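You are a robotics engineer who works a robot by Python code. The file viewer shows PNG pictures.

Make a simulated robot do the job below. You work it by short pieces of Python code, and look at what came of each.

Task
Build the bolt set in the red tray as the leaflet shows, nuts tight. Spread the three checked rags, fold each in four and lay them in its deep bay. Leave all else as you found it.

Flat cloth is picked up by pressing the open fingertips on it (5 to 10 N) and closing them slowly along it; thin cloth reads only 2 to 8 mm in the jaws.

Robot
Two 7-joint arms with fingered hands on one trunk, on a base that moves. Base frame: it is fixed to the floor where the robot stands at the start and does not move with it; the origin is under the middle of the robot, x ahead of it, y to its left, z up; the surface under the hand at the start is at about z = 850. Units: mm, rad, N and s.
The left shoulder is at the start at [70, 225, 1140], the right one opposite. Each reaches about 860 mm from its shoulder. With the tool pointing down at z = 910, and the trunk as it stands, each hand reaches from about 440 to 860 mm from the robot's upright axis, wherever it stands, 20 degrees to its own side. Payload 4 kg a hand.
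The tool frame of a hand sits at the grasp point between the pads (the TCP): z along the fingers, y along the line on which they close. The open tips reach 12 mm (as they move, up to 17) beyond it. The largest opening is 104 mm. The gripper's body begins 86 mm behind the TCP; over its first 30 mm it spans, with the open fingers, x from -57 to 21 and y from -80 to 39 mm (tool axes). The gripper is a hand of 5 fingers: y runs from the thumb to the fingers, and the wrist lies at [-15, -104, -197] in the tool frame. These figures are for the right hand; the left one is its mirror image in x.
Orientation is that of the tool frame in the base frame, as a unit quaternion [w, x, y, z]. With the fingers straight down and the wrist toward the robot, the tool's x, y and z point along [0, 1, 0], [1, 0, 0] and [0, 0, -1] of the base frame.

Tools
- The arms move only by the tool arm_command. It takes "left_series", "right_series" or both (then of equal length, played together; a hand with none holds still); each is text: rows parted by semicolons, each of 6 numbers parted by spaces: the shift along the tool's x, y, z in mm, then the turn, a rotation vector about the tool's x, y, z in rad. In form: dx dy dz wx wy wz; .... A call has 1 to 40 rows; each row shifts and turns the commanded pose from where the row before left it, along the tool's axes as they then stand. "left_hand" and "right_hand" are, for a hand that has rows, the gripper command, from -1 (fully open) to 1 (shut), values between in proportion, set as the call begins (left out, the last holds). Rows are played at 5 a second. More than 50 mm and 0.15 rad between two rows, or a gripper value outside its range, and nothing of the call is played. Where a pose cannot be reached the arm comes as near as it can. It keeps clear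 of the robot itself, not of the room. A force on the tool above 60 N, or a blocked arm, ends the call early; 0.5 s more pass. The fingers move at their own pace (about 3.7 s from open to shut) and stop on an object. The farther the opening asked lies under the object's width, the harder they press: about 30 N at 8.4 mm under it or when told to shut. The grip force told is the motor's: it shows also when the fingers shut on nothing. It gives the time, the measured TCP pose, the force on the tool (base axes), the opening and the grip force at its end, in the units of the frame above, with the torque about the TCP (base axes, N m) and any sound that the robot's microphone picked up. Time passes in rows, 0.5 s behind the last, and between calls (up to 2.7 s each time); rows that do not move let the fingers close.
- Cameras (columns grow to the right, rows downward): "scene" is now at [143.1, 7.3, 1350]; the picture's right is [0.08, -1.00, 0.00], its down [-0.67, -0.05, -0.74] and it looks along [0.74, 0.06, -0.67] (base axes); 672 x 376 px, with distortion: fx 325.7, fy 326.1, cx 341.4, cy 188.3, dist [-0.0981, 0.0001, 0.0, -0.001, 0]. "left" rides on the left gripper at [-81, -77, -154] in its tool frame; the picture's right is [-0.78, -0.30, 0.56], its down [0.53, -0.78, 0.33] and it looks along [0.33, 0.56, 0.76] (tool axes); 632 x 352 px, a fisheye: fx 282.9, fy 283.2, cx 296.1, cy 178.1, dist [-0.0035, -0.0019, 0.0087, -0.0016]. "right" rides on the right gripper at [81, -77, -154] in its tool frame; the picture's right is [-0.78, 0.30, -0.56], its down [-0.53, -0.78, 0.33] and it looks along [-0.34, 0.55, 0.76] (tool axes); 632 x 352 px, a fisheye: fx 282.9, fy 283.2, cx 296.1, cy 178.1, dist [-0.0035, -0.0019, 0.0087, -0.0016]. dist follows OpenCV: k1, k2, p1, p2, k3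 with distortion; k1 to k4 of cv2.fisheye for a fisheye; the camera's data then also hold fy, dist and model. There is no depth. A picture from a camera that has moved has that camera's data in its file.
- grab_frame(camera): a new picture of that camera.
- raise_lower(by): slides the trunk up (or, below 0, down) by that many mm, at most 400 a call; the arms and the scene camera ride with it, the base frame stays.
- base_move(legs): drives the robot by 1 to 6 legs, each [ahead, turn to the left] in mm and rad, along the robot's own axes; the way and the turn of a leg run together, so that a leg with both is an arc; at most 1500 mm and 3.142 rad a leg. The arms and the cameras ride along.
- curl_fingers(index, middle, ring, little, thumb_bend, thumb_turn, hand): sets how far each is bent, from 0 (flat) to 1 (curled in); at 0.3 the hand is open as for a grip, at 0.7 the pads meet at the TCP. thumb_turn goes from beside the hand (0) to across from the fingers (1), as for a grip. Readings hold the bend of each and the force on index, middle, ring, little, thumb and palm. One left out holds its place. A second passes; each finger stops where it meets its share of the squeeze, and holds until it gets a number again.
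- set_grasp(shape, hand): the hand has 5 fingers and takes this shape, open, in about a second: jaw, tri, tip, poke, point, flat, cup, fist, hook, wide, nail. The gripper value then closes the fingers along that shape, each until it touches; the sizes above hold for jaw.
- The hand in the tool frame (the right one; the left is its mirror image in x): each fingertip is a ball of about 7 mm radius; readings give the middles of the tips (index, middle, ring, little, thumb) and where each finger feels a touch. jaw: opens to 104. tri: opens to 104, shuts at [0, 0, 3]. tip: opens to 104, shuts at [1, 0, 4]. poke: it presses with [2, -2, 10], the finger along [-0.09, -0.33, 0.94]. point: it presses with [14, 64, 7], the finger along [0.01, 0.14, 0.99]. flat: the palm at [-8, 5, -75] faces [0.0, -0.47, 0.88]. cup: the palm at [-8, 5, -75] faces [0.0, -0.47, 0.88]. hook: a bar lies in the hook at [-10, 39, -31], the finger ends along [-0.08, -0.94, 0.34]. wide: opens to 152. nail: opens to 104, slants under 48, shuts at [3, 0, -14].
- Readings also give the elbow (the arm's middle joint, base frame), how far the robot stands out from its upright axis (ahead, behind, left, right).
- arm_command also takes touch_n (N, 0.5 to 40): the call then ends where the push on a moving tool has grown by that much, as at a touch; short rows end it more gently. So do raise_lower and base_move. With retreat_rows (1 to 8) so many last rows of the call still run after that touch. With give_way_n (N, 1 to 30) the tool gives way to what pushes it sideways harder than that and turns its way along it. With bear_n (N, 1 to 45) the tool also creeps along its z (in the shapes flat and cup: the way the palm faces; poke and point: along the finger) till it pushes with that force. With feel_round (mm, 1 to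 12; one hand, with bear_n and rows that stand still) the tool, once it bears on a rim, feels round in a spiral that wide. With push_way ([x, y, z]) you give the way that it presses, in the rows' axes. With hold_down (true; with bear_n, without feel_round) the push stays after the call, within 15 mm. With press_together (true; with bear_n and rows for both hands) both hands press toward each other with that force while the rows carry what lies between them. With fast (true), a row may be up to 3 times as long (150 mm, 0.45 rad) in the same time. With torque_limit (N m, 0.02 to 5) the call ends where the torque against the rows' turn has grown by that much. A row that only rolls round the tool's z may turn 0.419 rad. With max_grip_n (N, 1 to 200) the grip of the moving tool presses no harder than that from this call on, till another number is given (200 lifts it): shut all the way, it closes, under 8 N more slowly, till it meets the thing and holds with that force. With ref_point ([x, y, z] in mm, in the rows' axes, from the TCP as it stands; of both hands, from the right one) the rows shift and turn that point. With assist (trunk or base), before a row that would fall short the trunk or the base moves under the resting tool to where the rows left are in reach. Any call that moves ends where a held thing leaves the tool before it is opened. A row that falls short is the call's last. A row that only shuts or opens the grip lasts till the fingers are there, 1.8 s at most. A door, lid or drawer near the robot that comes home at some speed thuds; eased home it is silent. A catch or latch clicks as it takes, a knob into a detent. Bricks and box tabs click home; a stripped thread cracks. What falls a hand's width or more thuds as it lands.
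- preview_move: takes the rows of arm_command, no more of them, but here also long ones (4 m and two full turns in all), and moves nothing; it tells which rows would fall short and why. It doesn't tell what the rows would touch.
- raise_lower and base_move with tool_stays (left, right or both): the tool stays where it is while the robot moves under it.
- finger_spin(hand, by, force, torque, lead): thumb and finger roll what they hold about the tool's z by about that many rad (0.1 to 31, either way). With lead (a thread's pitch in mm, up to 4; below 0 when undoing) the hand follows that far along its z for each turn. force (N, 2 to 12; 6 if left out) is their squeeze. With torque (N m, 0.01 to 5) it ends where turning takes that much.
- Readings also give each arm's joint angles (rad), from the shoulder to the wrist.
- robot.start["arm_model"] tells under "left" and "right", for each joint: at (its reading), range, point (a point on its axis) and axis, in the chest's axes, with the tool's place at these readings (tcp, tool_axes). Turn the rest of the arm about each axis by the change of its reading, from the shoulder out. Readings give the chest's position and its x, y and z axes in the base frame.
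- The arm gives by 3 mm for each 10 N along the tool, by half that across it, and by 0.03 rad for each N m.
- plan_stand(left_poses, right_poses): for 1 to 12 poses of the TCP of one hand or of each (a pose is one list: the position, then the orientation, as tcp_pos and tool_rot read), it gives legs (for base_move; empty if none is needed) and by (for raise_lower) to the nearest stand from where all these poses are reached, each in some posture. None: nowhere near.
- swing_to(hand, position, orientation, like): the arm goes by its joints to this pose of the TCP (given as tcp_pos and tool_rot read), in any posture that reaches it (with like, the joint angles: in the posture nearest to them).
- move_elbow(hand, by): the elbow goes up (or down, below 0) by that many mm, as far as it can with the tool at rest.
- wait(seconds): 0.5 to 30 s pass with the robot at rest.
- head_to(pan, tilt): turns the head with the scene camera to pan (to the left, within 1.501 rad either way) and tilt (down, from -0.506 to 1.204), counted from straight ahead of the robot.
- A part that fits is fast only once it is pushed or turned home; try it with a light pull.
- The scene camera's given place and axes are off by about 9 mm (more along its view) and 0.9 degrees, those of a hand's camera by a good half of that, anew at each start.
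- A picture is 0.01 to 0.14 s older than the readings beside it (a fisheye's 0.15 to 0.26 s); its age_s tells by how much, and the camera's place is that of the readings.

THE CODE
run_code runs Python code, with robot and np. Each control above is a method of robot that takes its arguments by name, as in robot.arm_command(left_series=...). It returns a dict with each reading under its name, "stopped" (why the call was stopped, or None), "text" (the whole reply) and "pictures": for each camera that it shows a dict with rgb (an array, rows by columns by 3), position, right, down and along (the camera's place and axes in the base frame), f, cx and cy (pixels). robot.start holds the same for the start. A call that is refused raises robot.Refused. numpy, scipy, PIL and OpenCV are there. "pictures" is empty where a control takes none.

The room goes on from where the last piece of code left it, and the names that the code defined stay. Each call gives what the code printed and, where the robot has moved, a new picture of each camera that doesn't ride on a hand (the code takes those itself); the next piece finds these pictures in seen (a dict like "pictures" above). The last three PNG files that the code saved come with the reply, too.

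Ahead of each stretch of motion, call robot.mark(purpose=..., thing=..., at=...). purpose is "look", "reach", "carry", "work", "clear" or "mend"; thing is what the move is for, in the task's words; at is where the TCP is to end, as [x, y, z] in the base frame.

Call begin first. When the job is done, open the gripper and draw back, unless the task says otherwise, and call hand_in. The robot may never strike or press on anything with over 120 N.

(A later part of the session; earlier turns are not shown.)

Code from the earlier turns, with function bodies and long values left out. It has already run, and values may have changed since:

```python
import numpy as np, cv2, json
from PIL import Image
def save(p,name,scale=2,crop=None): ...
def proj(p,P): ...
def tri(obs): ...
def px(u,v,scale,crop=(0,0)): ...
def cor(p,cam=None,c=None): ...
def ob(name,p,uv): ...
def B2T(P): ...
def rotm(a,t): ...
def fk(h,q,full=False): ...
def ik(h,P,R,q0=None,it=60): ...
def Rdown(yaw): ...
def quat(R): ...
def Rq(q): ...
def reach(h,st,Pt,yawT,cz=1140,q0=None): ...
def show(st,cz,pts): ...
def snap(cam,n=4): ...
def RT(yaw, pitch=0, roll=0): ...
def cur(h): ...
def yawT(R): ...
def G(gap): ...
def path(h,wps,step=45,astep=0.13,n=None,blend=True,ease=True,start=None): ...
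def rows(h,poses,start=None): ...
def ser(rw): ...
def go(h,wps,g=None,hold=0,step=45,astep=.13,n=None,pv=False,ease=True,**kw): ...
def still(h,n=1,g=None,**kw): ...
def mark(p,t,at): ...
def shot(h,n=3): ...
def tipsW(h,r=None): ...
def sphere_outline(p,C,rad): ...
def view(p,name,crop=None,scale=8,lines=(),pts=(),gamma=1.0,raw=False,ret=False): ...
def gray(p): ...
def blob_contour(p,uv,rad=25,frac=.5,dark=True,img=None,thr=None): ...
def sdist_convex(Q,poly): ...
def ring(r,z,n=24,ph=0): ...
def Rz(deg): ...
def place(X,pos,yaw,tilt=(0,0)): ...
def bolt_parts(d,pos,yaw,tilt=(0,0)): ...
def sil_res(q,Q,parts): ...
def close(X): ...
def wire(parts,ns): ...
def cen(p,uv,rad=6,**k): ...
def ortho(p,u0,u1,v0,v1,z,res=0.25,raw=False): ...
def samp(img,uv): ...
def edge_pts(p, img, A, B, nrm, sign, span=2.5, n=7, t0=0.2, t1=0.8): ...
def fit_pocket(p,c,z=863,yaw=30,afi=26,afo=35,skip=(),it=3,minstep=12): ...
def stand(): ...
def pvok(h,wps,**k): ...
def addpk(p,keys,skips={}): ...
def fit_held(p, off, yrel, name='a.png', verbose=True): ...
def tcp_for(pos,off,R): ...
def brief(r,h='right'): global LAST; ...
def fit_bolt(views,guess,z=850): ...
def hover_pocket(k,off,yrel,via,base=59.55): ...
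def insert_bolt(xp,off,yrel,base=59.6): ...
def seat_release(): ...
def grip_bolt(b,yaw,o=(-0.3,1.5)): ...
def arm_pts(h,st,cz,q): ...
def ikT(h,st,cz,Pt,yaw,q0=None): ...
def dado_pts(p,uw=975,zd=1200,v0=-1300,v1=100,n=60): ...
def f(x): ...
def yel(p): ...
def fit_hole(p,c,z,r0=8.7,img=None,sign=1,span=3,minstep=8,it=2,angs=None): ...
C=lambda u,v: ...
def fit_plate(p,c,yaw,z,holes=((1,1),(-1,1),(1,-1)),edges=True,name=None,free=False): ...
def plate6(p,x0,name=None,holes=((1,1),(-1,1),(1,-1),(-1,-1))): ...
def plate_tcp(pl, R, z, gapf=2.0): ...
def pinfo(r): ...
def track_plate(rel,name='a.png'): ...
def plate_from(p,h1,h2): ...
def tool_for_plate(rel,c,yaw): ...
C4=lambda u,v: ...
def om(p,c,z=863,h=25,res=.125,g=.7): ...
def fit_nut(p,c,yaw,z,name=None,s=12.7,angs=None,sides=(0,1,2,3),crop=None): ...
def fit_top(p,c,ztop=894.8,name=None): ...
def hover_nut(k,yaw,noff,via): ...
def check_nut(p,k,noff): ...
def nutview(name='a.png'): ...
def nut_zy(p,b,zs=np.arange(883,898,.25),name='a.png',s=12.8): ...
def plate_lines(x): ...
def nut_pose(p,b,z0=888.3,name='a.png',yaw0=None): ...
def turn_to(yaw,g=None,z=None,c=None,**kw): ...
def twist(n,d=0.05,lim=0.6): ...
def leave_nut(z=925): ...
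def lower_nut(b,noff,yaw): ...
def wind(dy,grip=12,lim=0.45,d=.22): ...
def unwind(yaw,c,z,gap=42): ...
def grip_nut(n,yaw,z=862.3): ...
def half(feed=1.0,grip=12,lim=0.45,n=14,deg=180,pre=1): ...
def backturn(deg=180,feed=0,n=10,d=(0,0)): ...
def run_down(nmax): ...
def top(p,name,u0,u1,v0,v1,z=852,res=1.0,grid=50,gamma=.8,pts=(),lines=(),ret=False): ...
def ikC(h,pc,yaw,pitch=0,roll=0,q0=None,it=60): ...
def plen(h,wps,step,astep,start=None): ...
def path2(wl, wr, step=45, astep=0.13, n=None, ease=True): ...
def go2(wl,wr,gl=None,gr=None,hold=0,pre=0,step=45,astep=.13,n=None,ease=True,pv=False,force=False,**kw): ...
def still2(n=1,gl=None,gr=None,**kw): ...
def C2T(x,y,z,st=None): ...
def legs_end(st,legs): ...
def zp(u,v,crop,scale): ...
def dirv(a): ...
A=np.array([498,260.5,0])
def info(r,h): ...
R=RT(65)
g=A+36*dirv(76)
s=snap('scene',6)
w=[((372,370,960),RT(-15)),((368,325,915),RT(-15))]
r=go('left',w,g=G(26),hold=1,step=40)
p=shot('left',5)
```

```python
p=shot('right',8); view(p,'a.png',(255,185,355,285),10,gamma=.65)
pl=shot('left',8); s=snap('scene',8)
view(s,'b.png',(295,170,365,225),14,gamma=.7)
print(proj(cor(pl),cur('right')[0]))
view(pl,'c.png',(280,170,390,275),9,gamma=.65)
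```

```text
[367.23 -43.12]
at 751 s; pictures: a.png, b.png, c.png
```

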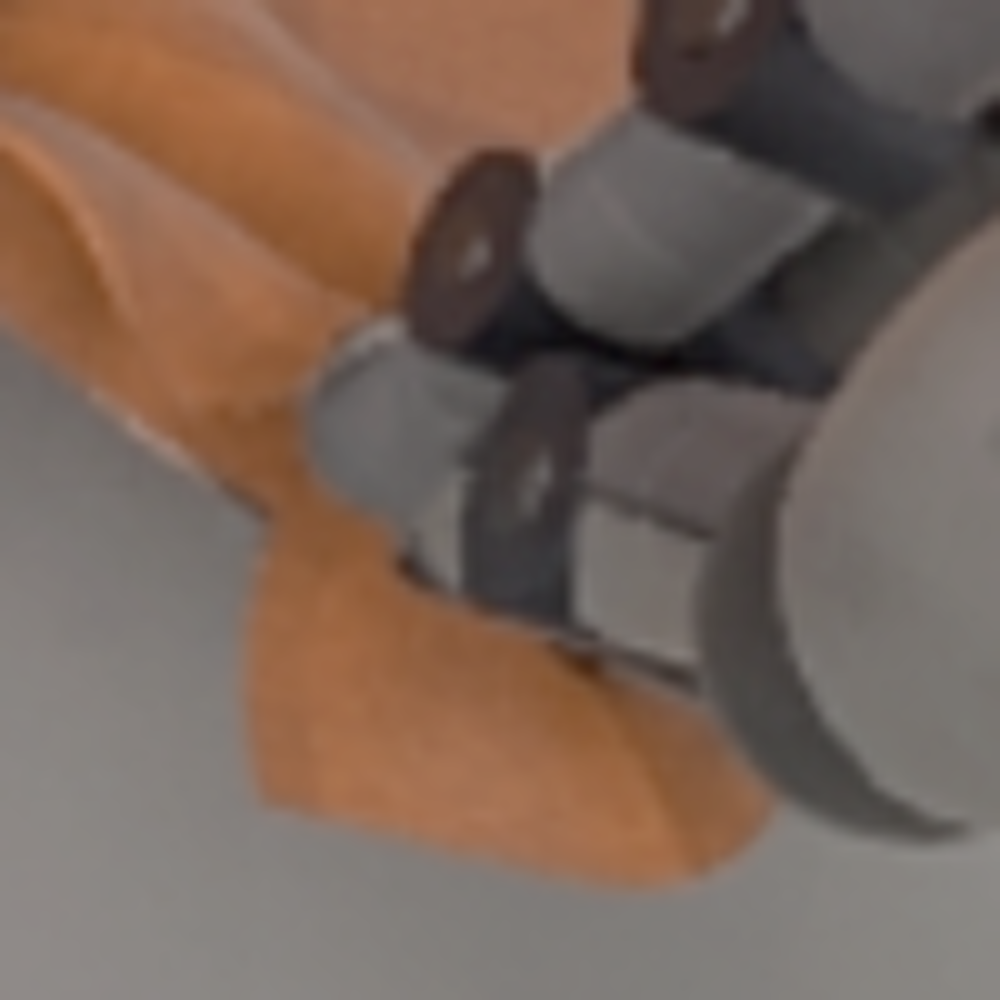

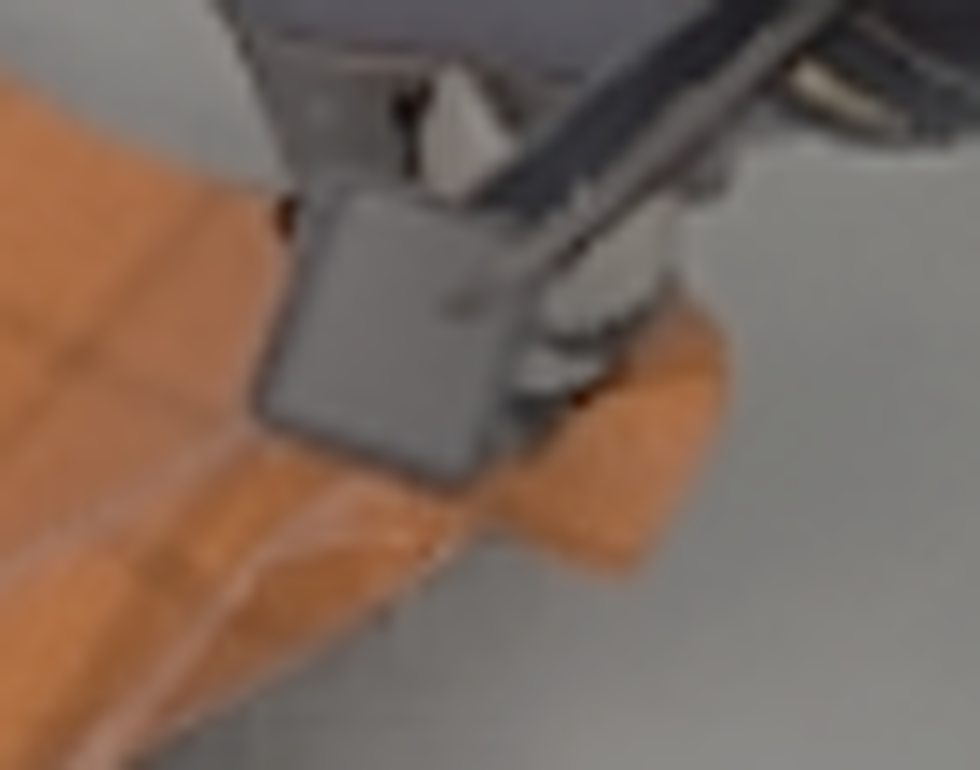

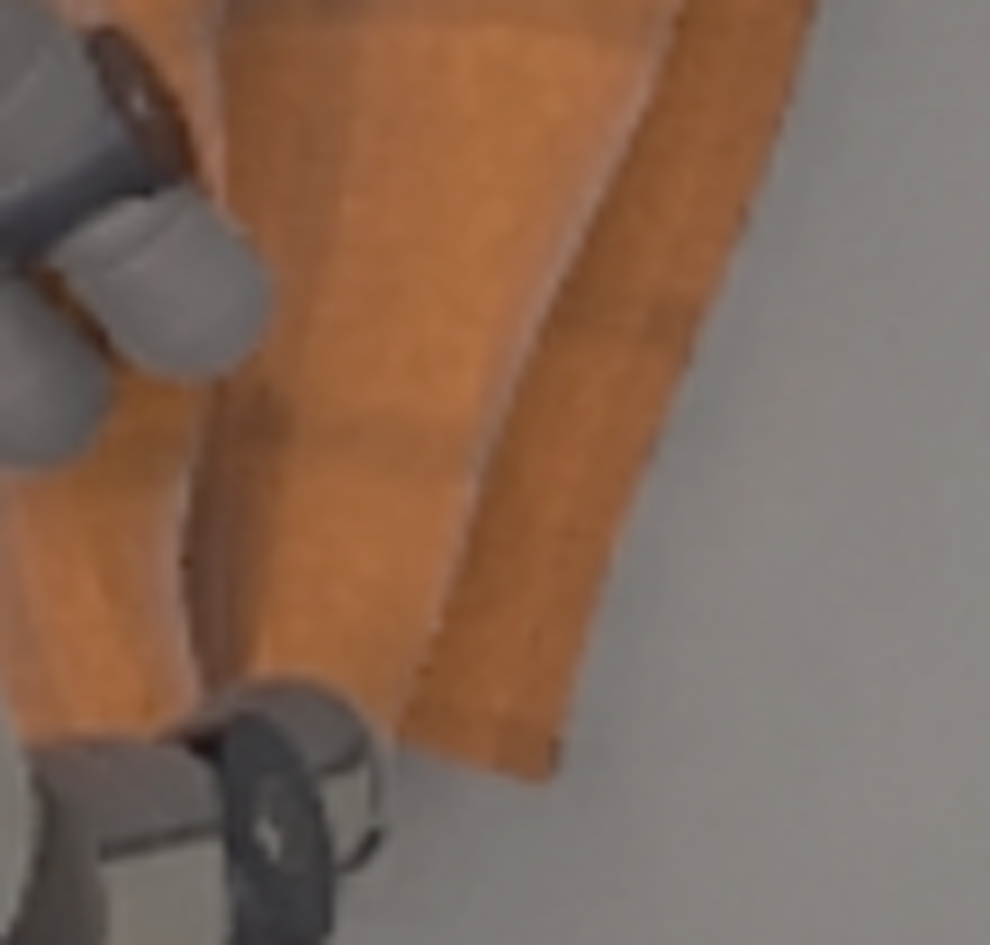

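```python
B=np.array([356.5,331,0]); n_=dirv(30); t_=dirv(-60); R=RT(20)
g0=B+22*t_-14*n_; g1=B+22*t_+3*n_
w=[(g0+[0,0,880],R),(g0+[0,0,867.5],R),(g1+[0,0,867],R)]
assert pvok('left',w+[(g1+[0,0,856],R)],step=12)
go('left',w,g=G(16),step=12)
p=shot('left',4); view(p,'a.png',(280,170,390,275),9,gamma=.65)
r=go('left',[(g1+[0,0,856],R)],step=3,ease=False,touch_n=6); info(r,'left')
r=still('left',5,g=1,bear_n=6,max_grip_n=25); info(r,'left')
p=shot('left',4); view(p,'b.png',(280,170,390,275),9,gamma=.65)
```

```text
t 753.4 | l T[369.8 312.7 867. ] y19.9 F[-1.5 -0.2  0.3] gap 14.8 gf 0.0 left joints allow a turn about the tool's z of: [0.873, -1.396]
t 754.8 | l T[371.2 313.5 863. ] y19.9 F[-1.   0.3  1.8] gap 15.6 gf 0.1 left joints allow a turn about the tool's z of: [0.873, -1.396] stopped in row 4 (left hand): the force on the tool changed by as much as was asked; the commanded pose now lies on the row's line, as far along as the tool got
   left [[-6.2, 15.4, 3.8], [11.7, 14.4, 4.2], [0.3, -16.3, 3.2]] [0.0, 0.0, 0.0, 0.1, 0.0, 0.0] None
t 756.6 | l T[370.2 312.9 862.5] y19.9 F[0.2 0.5 5. ] gap 0.0 gf 25.5 left joints allow a turn about the tool's z of: [0.873, -1.396]
   left [[-6.0, 3.3, 3.7], [11.3, -0.2, 4.2], [1.9, -0.6, 2.9]] [0.0, 0.0, 0.0, 0.1, 0.1, 0.0] [-0.17, 0.55, 4.13]
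at 757 s; pictures: scene, a.png, b.png
```

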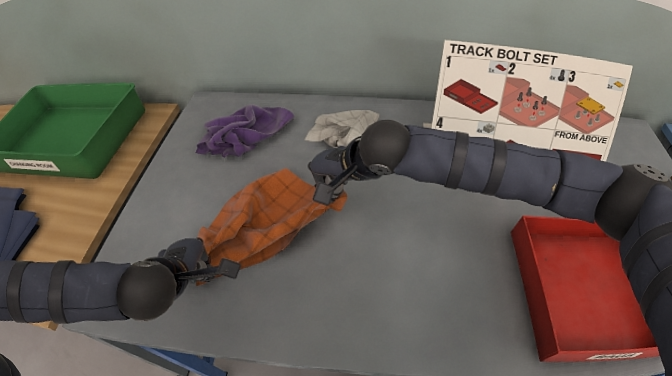

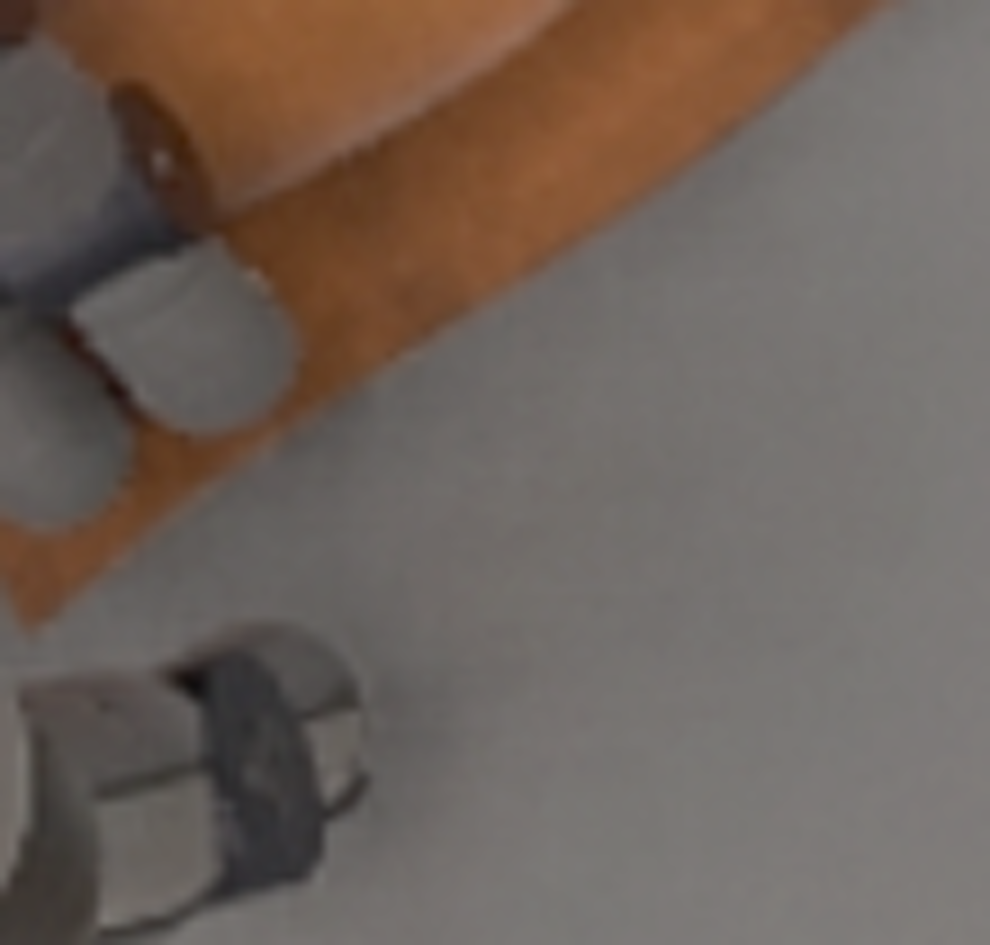

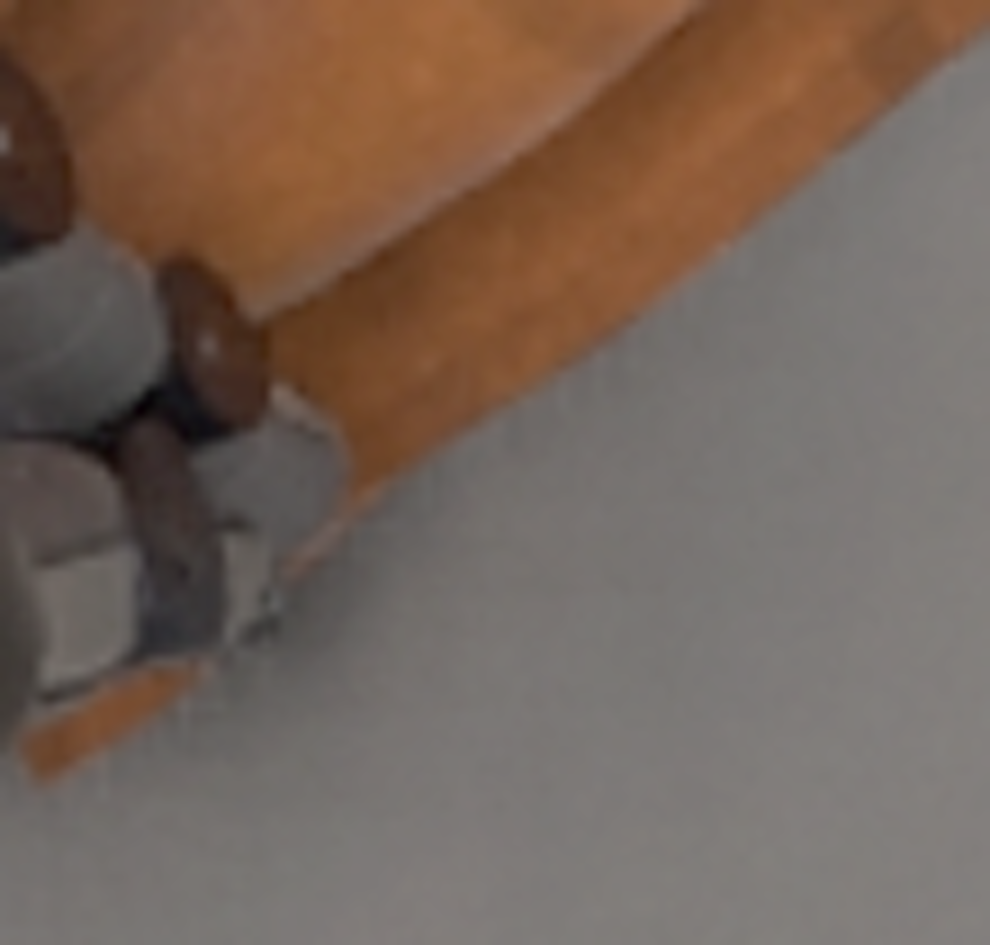

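```python
wl=[((378,305,905),RT(18)),((450,225,1000),RT(0)),((520,150,1100),RT(-15))]
wr=[((520,80,945),RT(50)),((530,-25,1010),RT(42)),((525,-120,1100),RT(35))]
mark('work','orange checked rag',(520,150,1100))
go2(wl,wr,step=30,hold=2)
s=snap('scene',4); save(s,'a.png',2.5); pl=shot('left'); pr=shot('right'); save(pl,'b.png',1.6); save(pr,'c.png',1.6)
```

```text
t 759.9 | l T[ 521.2  150.  1096.9] y-14.9 F[-0.2 -0.8  1.1] gap 0.0 gf 2.8 | r T[ 524.9 -119.6 1100.3] y34.9 F[-0.9  1.3 -0.9] gap 0.0 gf 25.3 left joints allow a turn about the tool's z of: [3.665, -2.443] right joints allow a turn about the tool's z of: [2.967, -3.316]
at 761 s; pictures: scene, a.png, b.png, c.png
```

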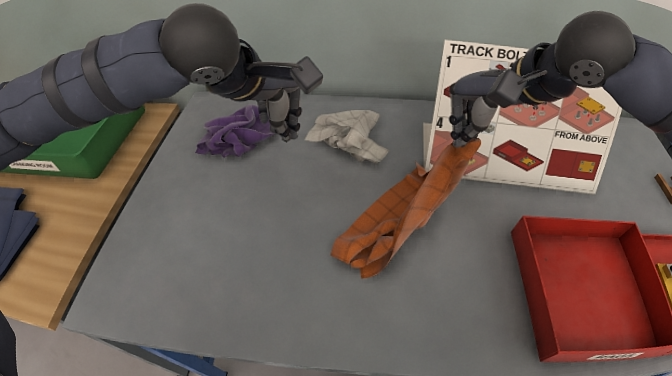

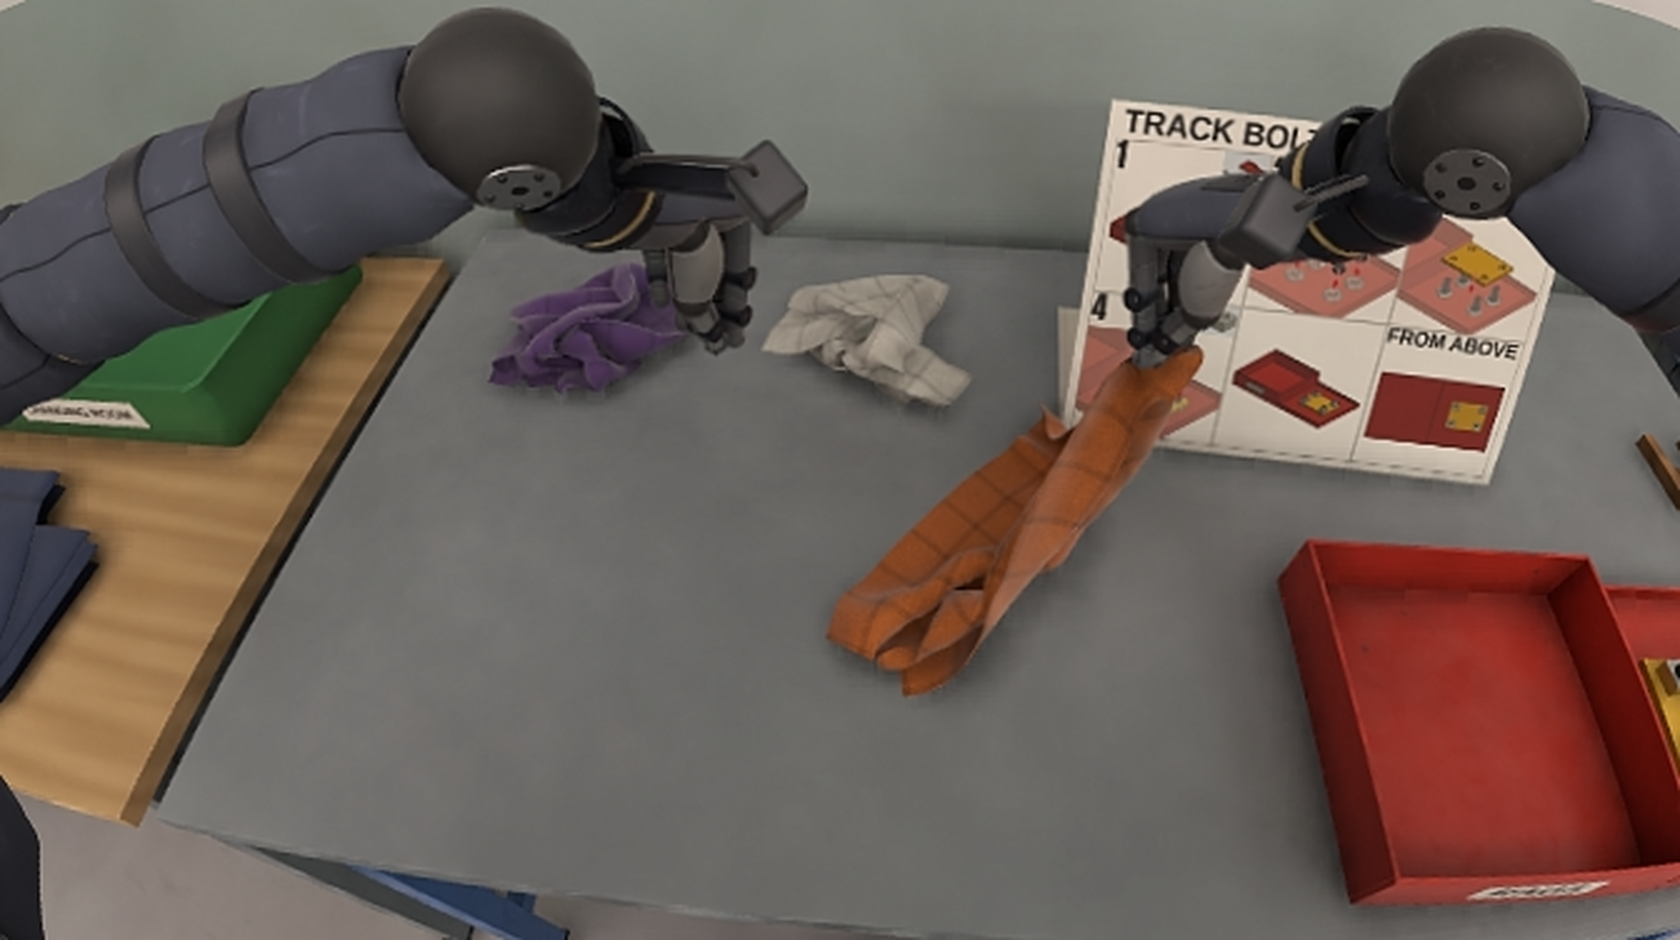

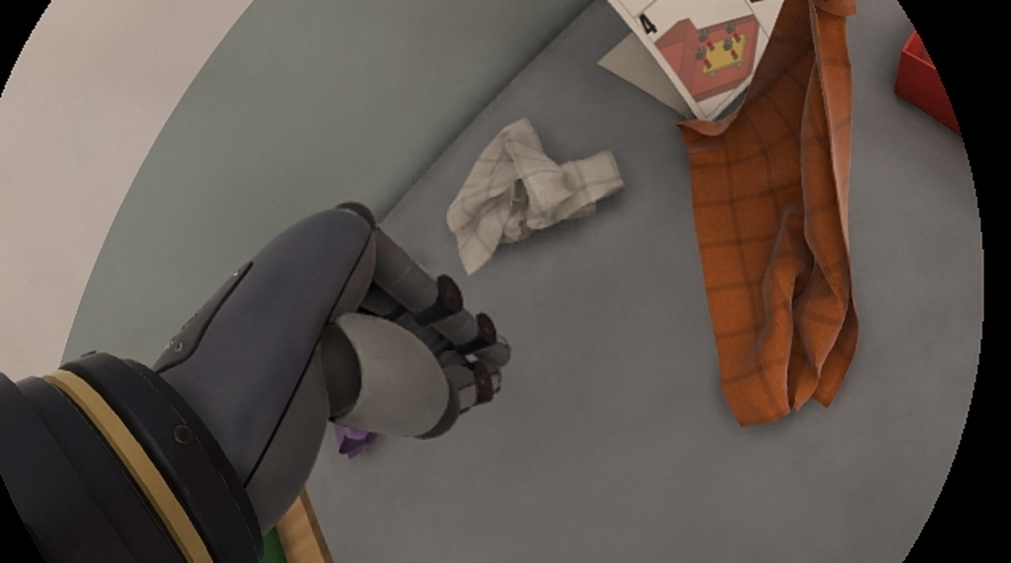

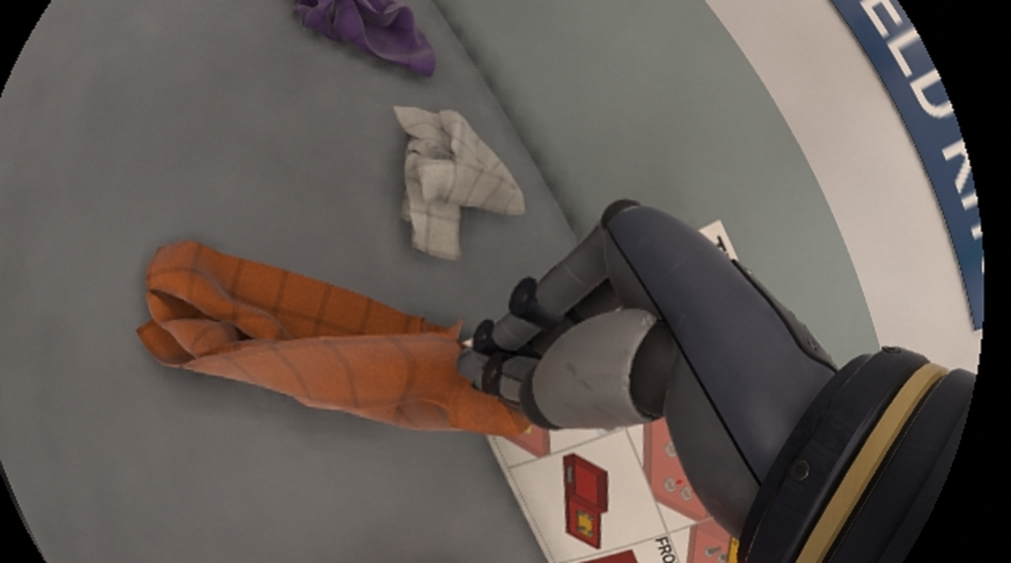

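```python
s=snap('scene',8); pl=shot('left',8); pr=shot('right',8)
view(s,'a.png',(320,130,490,290),6,gamma=.7); view(pl,'b.png',(400,0,560,280),4,gamma=.65); view(pr,'c.png',(75,135,340,285),5,gamma=.65)
```

```text
at 763 s; pictures: a.png, b.png, c.png
```

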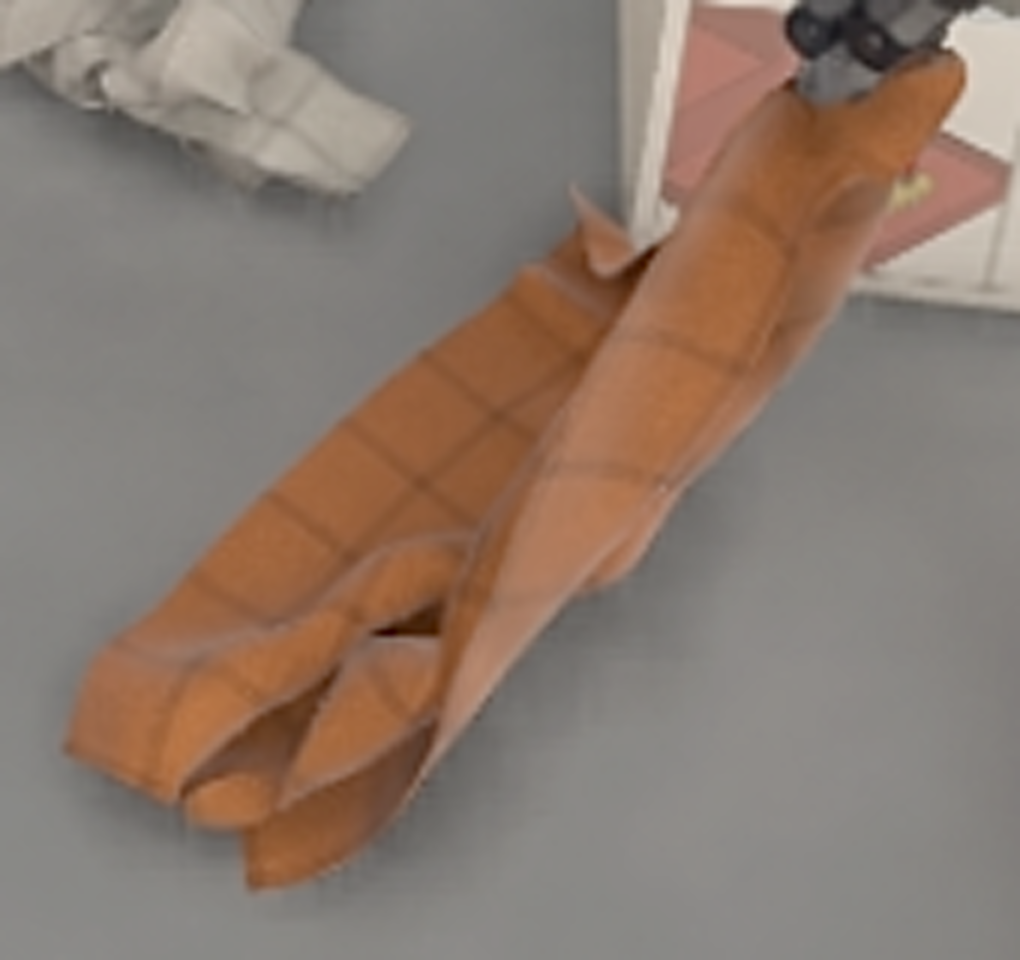

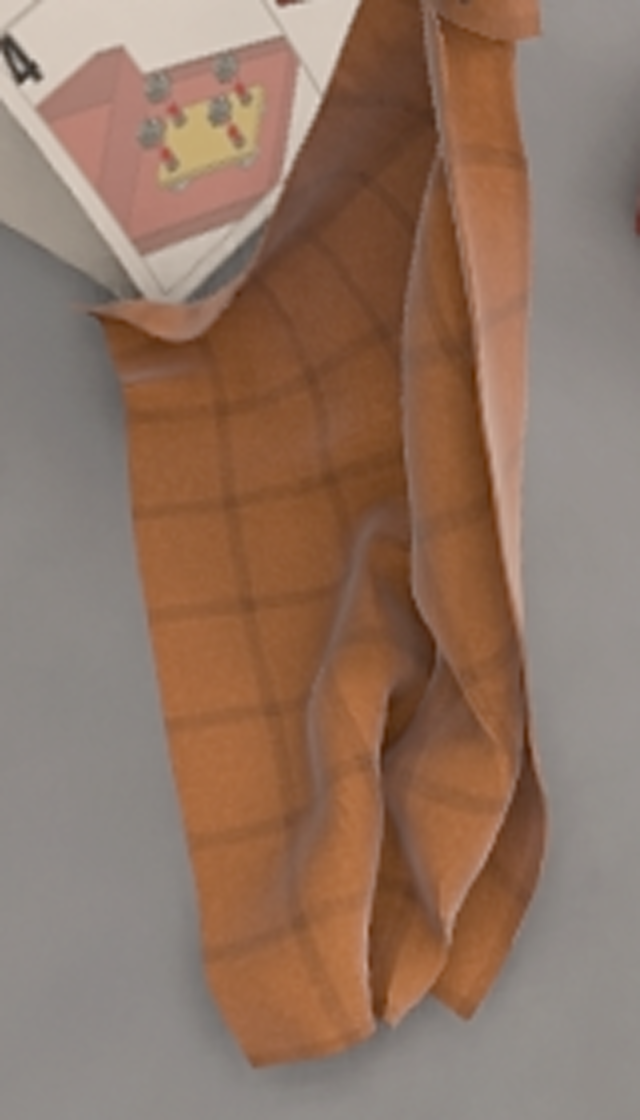

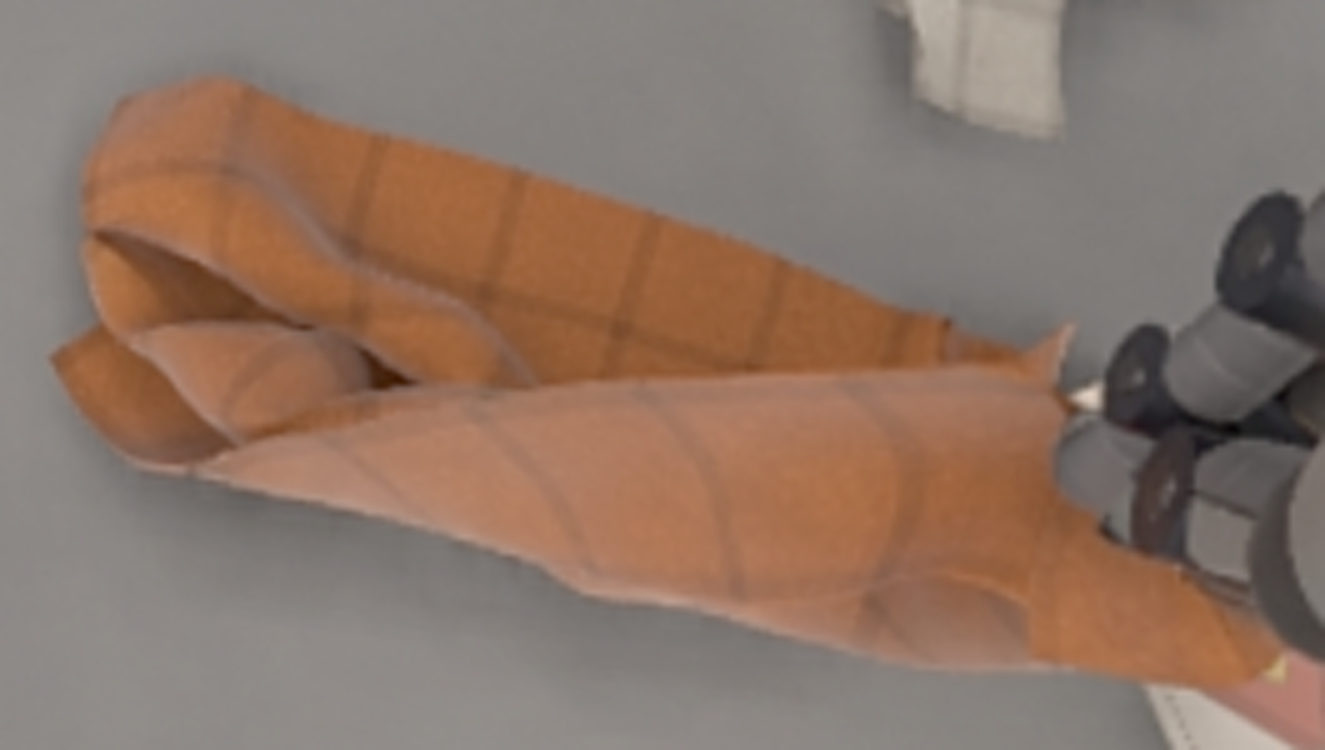

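```python
cs,cl,cr_=cor(s),cor(pl),cor(pr)
F=lambda a,b_,c:[(q,np.array(px(*uv,sc,cp))) for q,uv,sc,cp in ((cs,a,6,(320,130)),(cl,b_,4,(400,0)),(cr_,c,5,(75,135))) if uv]
for nm,o in dict(C=F((573,185),(82,310),(1073,323)),B=F((250,888),(470,1020),(52,360)),D=F((66,750),(252,1066),(120,102)),
   L1=F((520,272),(128,418),(905,312)),L2=F((425,352),(137,515),(783,258)),L3=F((348,420),(148,615),(655,212)),L4=F((272,492),(165,722),(523,172)),L5=F((198,572),(188,842),(383,135)),L6=F((122,637),(205,962),(248,85))).items():
    X,e=tri(o); print(nm,B2T(X),e)
```

```text
C [695.71 -97.28 867.79] [array([0.3, 0.5]), array([-0.8, -0.9]), array([-0.8, -0.3])]
B [396.3   19.28 851.22] [array([0.4, 0.2]), array([-0.6, -0.5]), array([-0.7, -0.3])]
D [440.95  83.3  850.26] [array([0.1, 0.2]), array([-0.1, -0.3]), array([-0.1, -0.2])]
L1 [644.1  -69.56 866.33] [array([-1.5,  1.9]), array([ 0.7, -2.5]), array([ 1.3, -1. ])]
L2 [616.64 -37.11 854.7 ] [array([0. , 0.1]), array([-0.2, -0.3]), array([-0.2,  0. ])]
L3 [585.29  -7.96 851.31] [array([-0.1, -0.2]), array([0.1, 0.2]), array([0. , 0.2])]
L4 [551.53  19.17 849.79] [array([-0.1, -0.2]), array([0.2, 0.3]), array([0.2, 0.2])]
L5 [514.18  44.91 850.67] [array([-0.5, -0. ]), array([ 0.3, -0.4]), array([0. , 0.2])]
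L6 [478.11  69.64 862.41] [array([-1. ,  0.3]), array([ 0.7, -1.5]), array([-0.1, -0.1])]
at 763 s; pictures: none, as the robot has not moved
```

```python
a=top(pl,None,360,520,-60,110,z=852,res=.3,grid=20,ret=True,gamma=.65); b2=top(s,None,360,520,-60,110,z=852,res=.3,grid=20,ret=True,gamma=.7); c2=top(pr,None,360,520,-60,110,z=852,res=.3,grid=20,ret=True,gamma=.65)
Image.fromarray(np.hstack([a,b2,c2])).save('a.png')
```

```text
at 763 s; pictures: a.png
```

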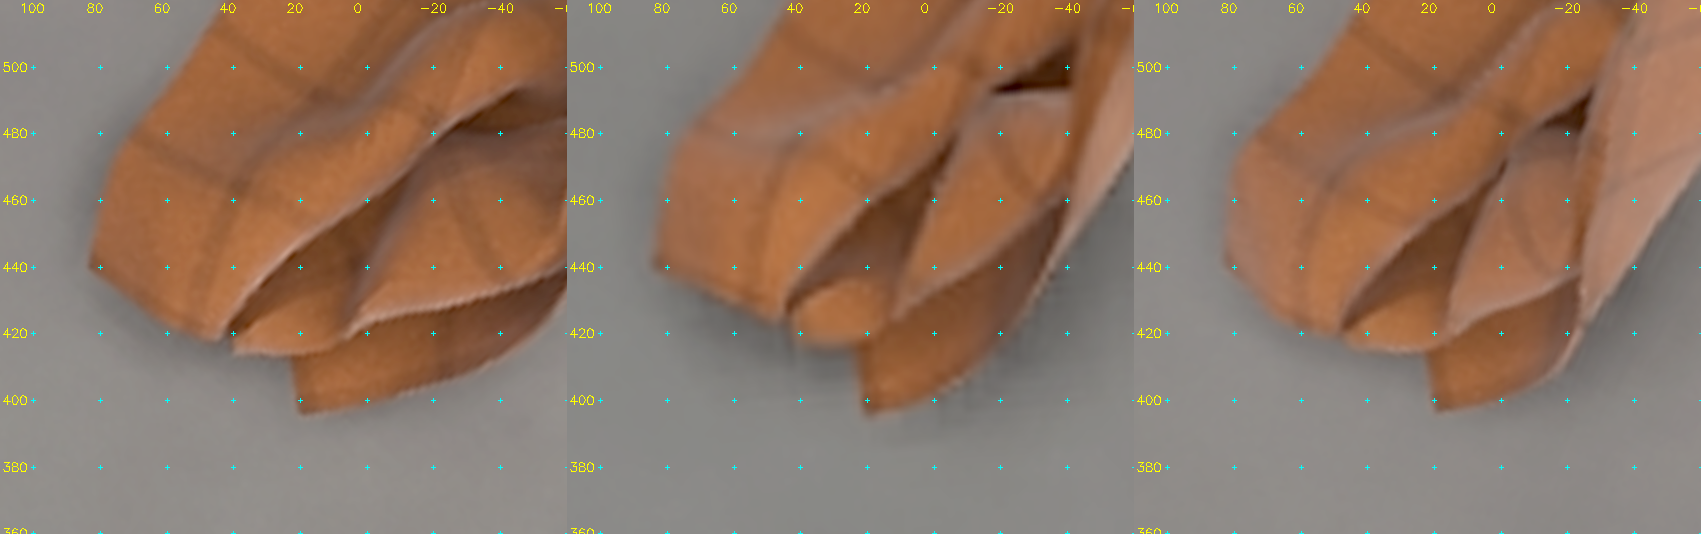

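```python
wl=[((530,90,1040),RT(-28)),((545,10,985),RT(-42))]
wr=[((430,-165,1065),RT(40)),((335,-195,1000),RT(45))]
mark('mend','orange checked rag',(580,-100,863))
go2(wl,wr,gl=G(30),step=30,hold=2)
s=snap('scene',6); pl=shot('left',6); pr=shot('right',6); save(pl,'a.png',2); save(pr,'b.png',2)
top(pl,'c.png',480,720,-220,40,z=853,res=.3,grid=20,gamma=.65)
```

```text
PV: right hand would fall short: row 8, 9 (row 8: joint 4 at its end (1 is at the shoulder); short by 27.0 mm and 0.017 rad; the last pose is in reach with the trunk moved by 50.0 mm; with assist the robot looks for a place from which the rows are in reach)
Traceback (most recent call last):
  File "code155", line 4, in <module>
    go2(wl,wr,gl=G(30),step=30,hold=2)
    ~~~^^^^^^^^^^^^^^^^^^^^^^^^^^^^^^^
  File "code140", line 27, in go2
    if not ok and not force: raise RuntimeError('not in reach')
                             ^^^^^^^^^^^^^^^^^^^^^^^^^^^^^^^^^^
RuntimeError: not in reach
at 763 s; pictures: scene
```

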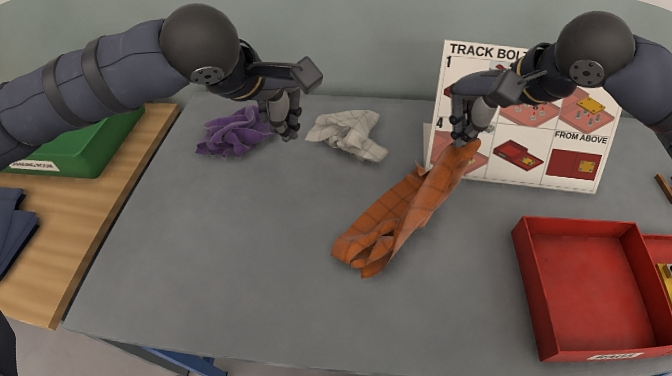

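```python
wl=[((515,150,1080),RT(-20)),((520,110,1040),RT(-30)),((540,30,990),RT(-42))]
wr=[((435,-110,1150),RT(42)),((425,-200,1115),RT(45)),((430,-300,1030),RT(45))]
go2(wl,wr,gl=G(30),step=28,hold=2)
s=snap('scene',6); pl=shot('left',6); pr=shot('right',6); save(pl,'a.png',2); save(pr,'b.png',2)
top(pl,'c.png',380,720,-220,100,z=853,res=.35,grid=20,gamma=.65)
```

```text
t 768.7 | l T[538.9  30.2 990.3] y-41.7 F[-0.3  0.7  1.5] gap 29.6 gf 0.1 | r T[ 431.  -299.4 1028.5] y44.9 F[-0.3  3.4  0.8] gap 0.0 gf 25.1 left joints allow a turn about the tool's z of: [3.142, -2.618] right joints allow a turn about the tool's z of: [2.618, -3.142]
at 769 s; pictures: scene, a.png, b.png, c.png
```

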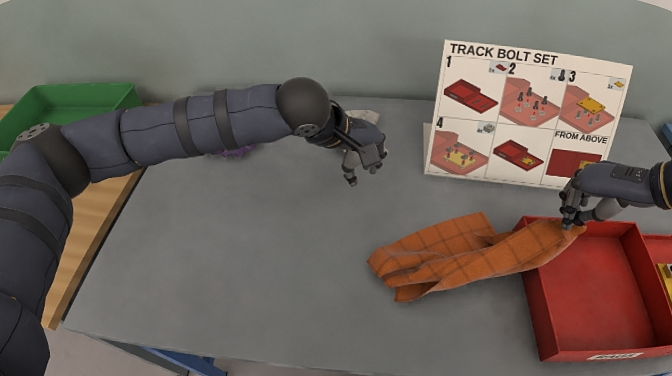

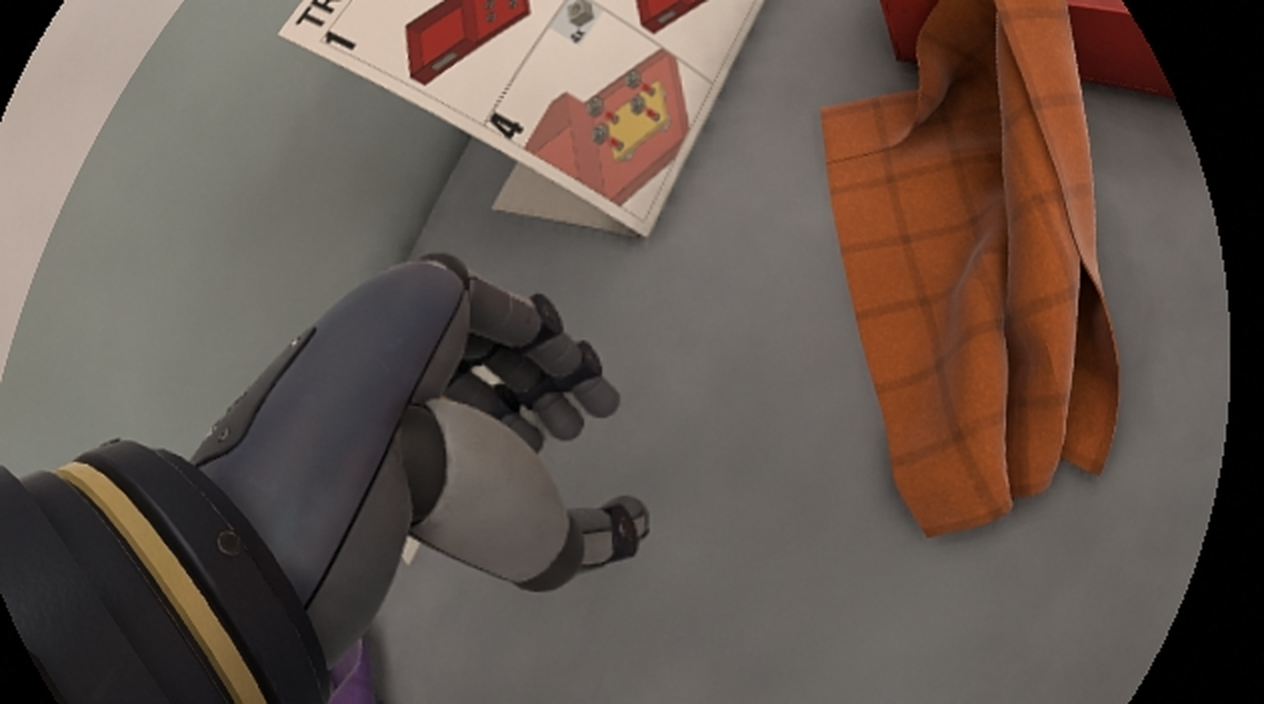

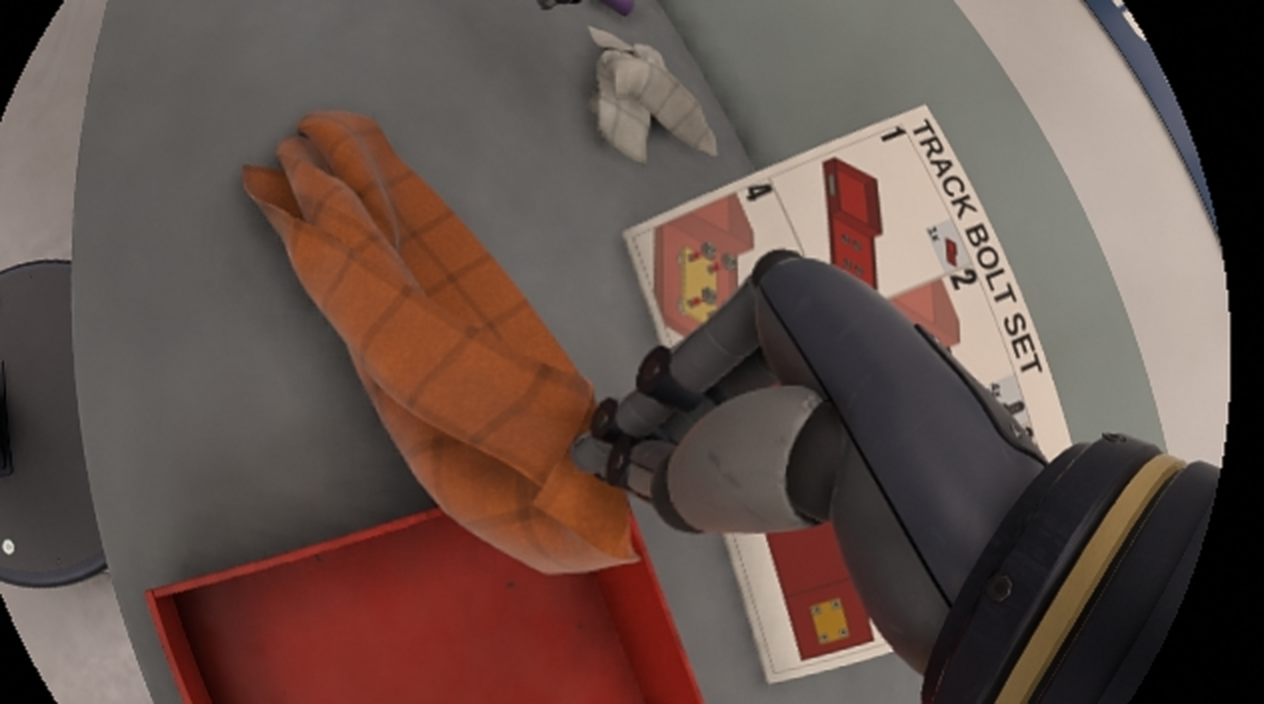

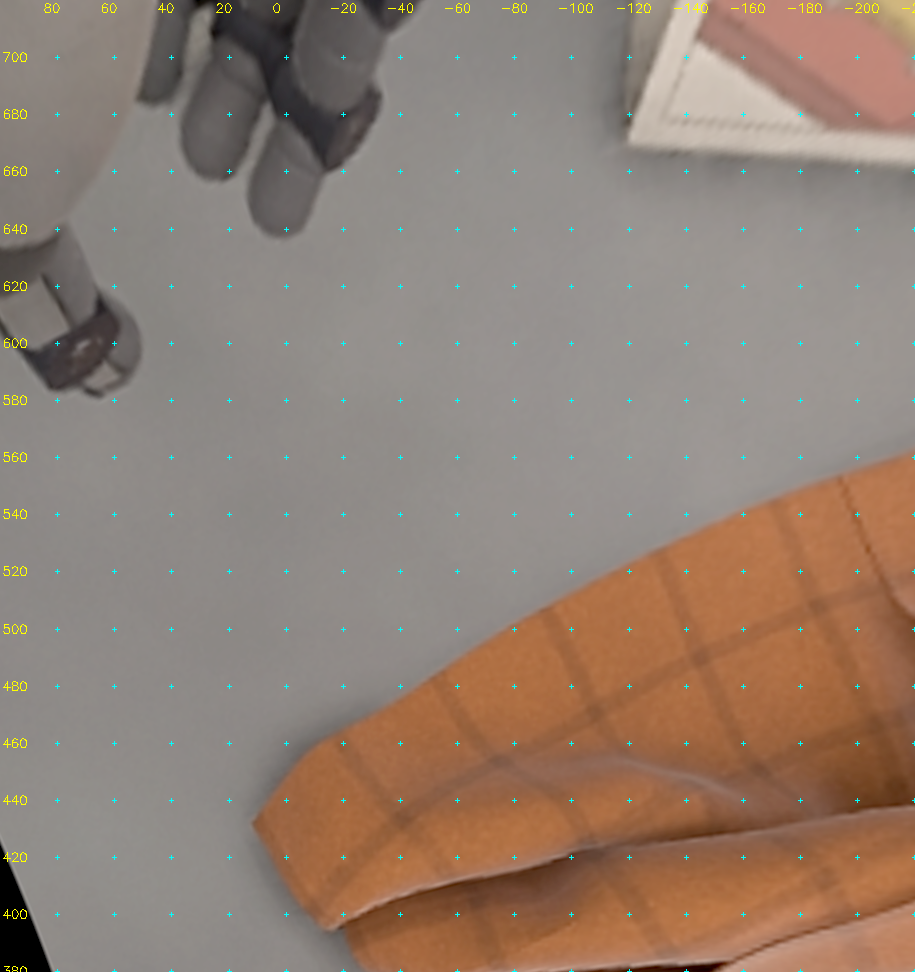

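```python
a=top(pl,None,320,620,-300,40,z=852,res=.45,grid=20,ret=True,gamma=.65); b2=top(s,None,320,620,-300,40,z=852,res=.45,grid=20,ret=True,gamma=.7)
Image.fromarray(np.hstack([a,b2])).save('a.png'); view(pl,'b.png',(400,30,580,280),4,gamma=.6); view(pr,'c.png',(110,45,230,165),8,gamma=.6)
```

```text
at 769 s; pictures: a.png, b.png, c.png
```

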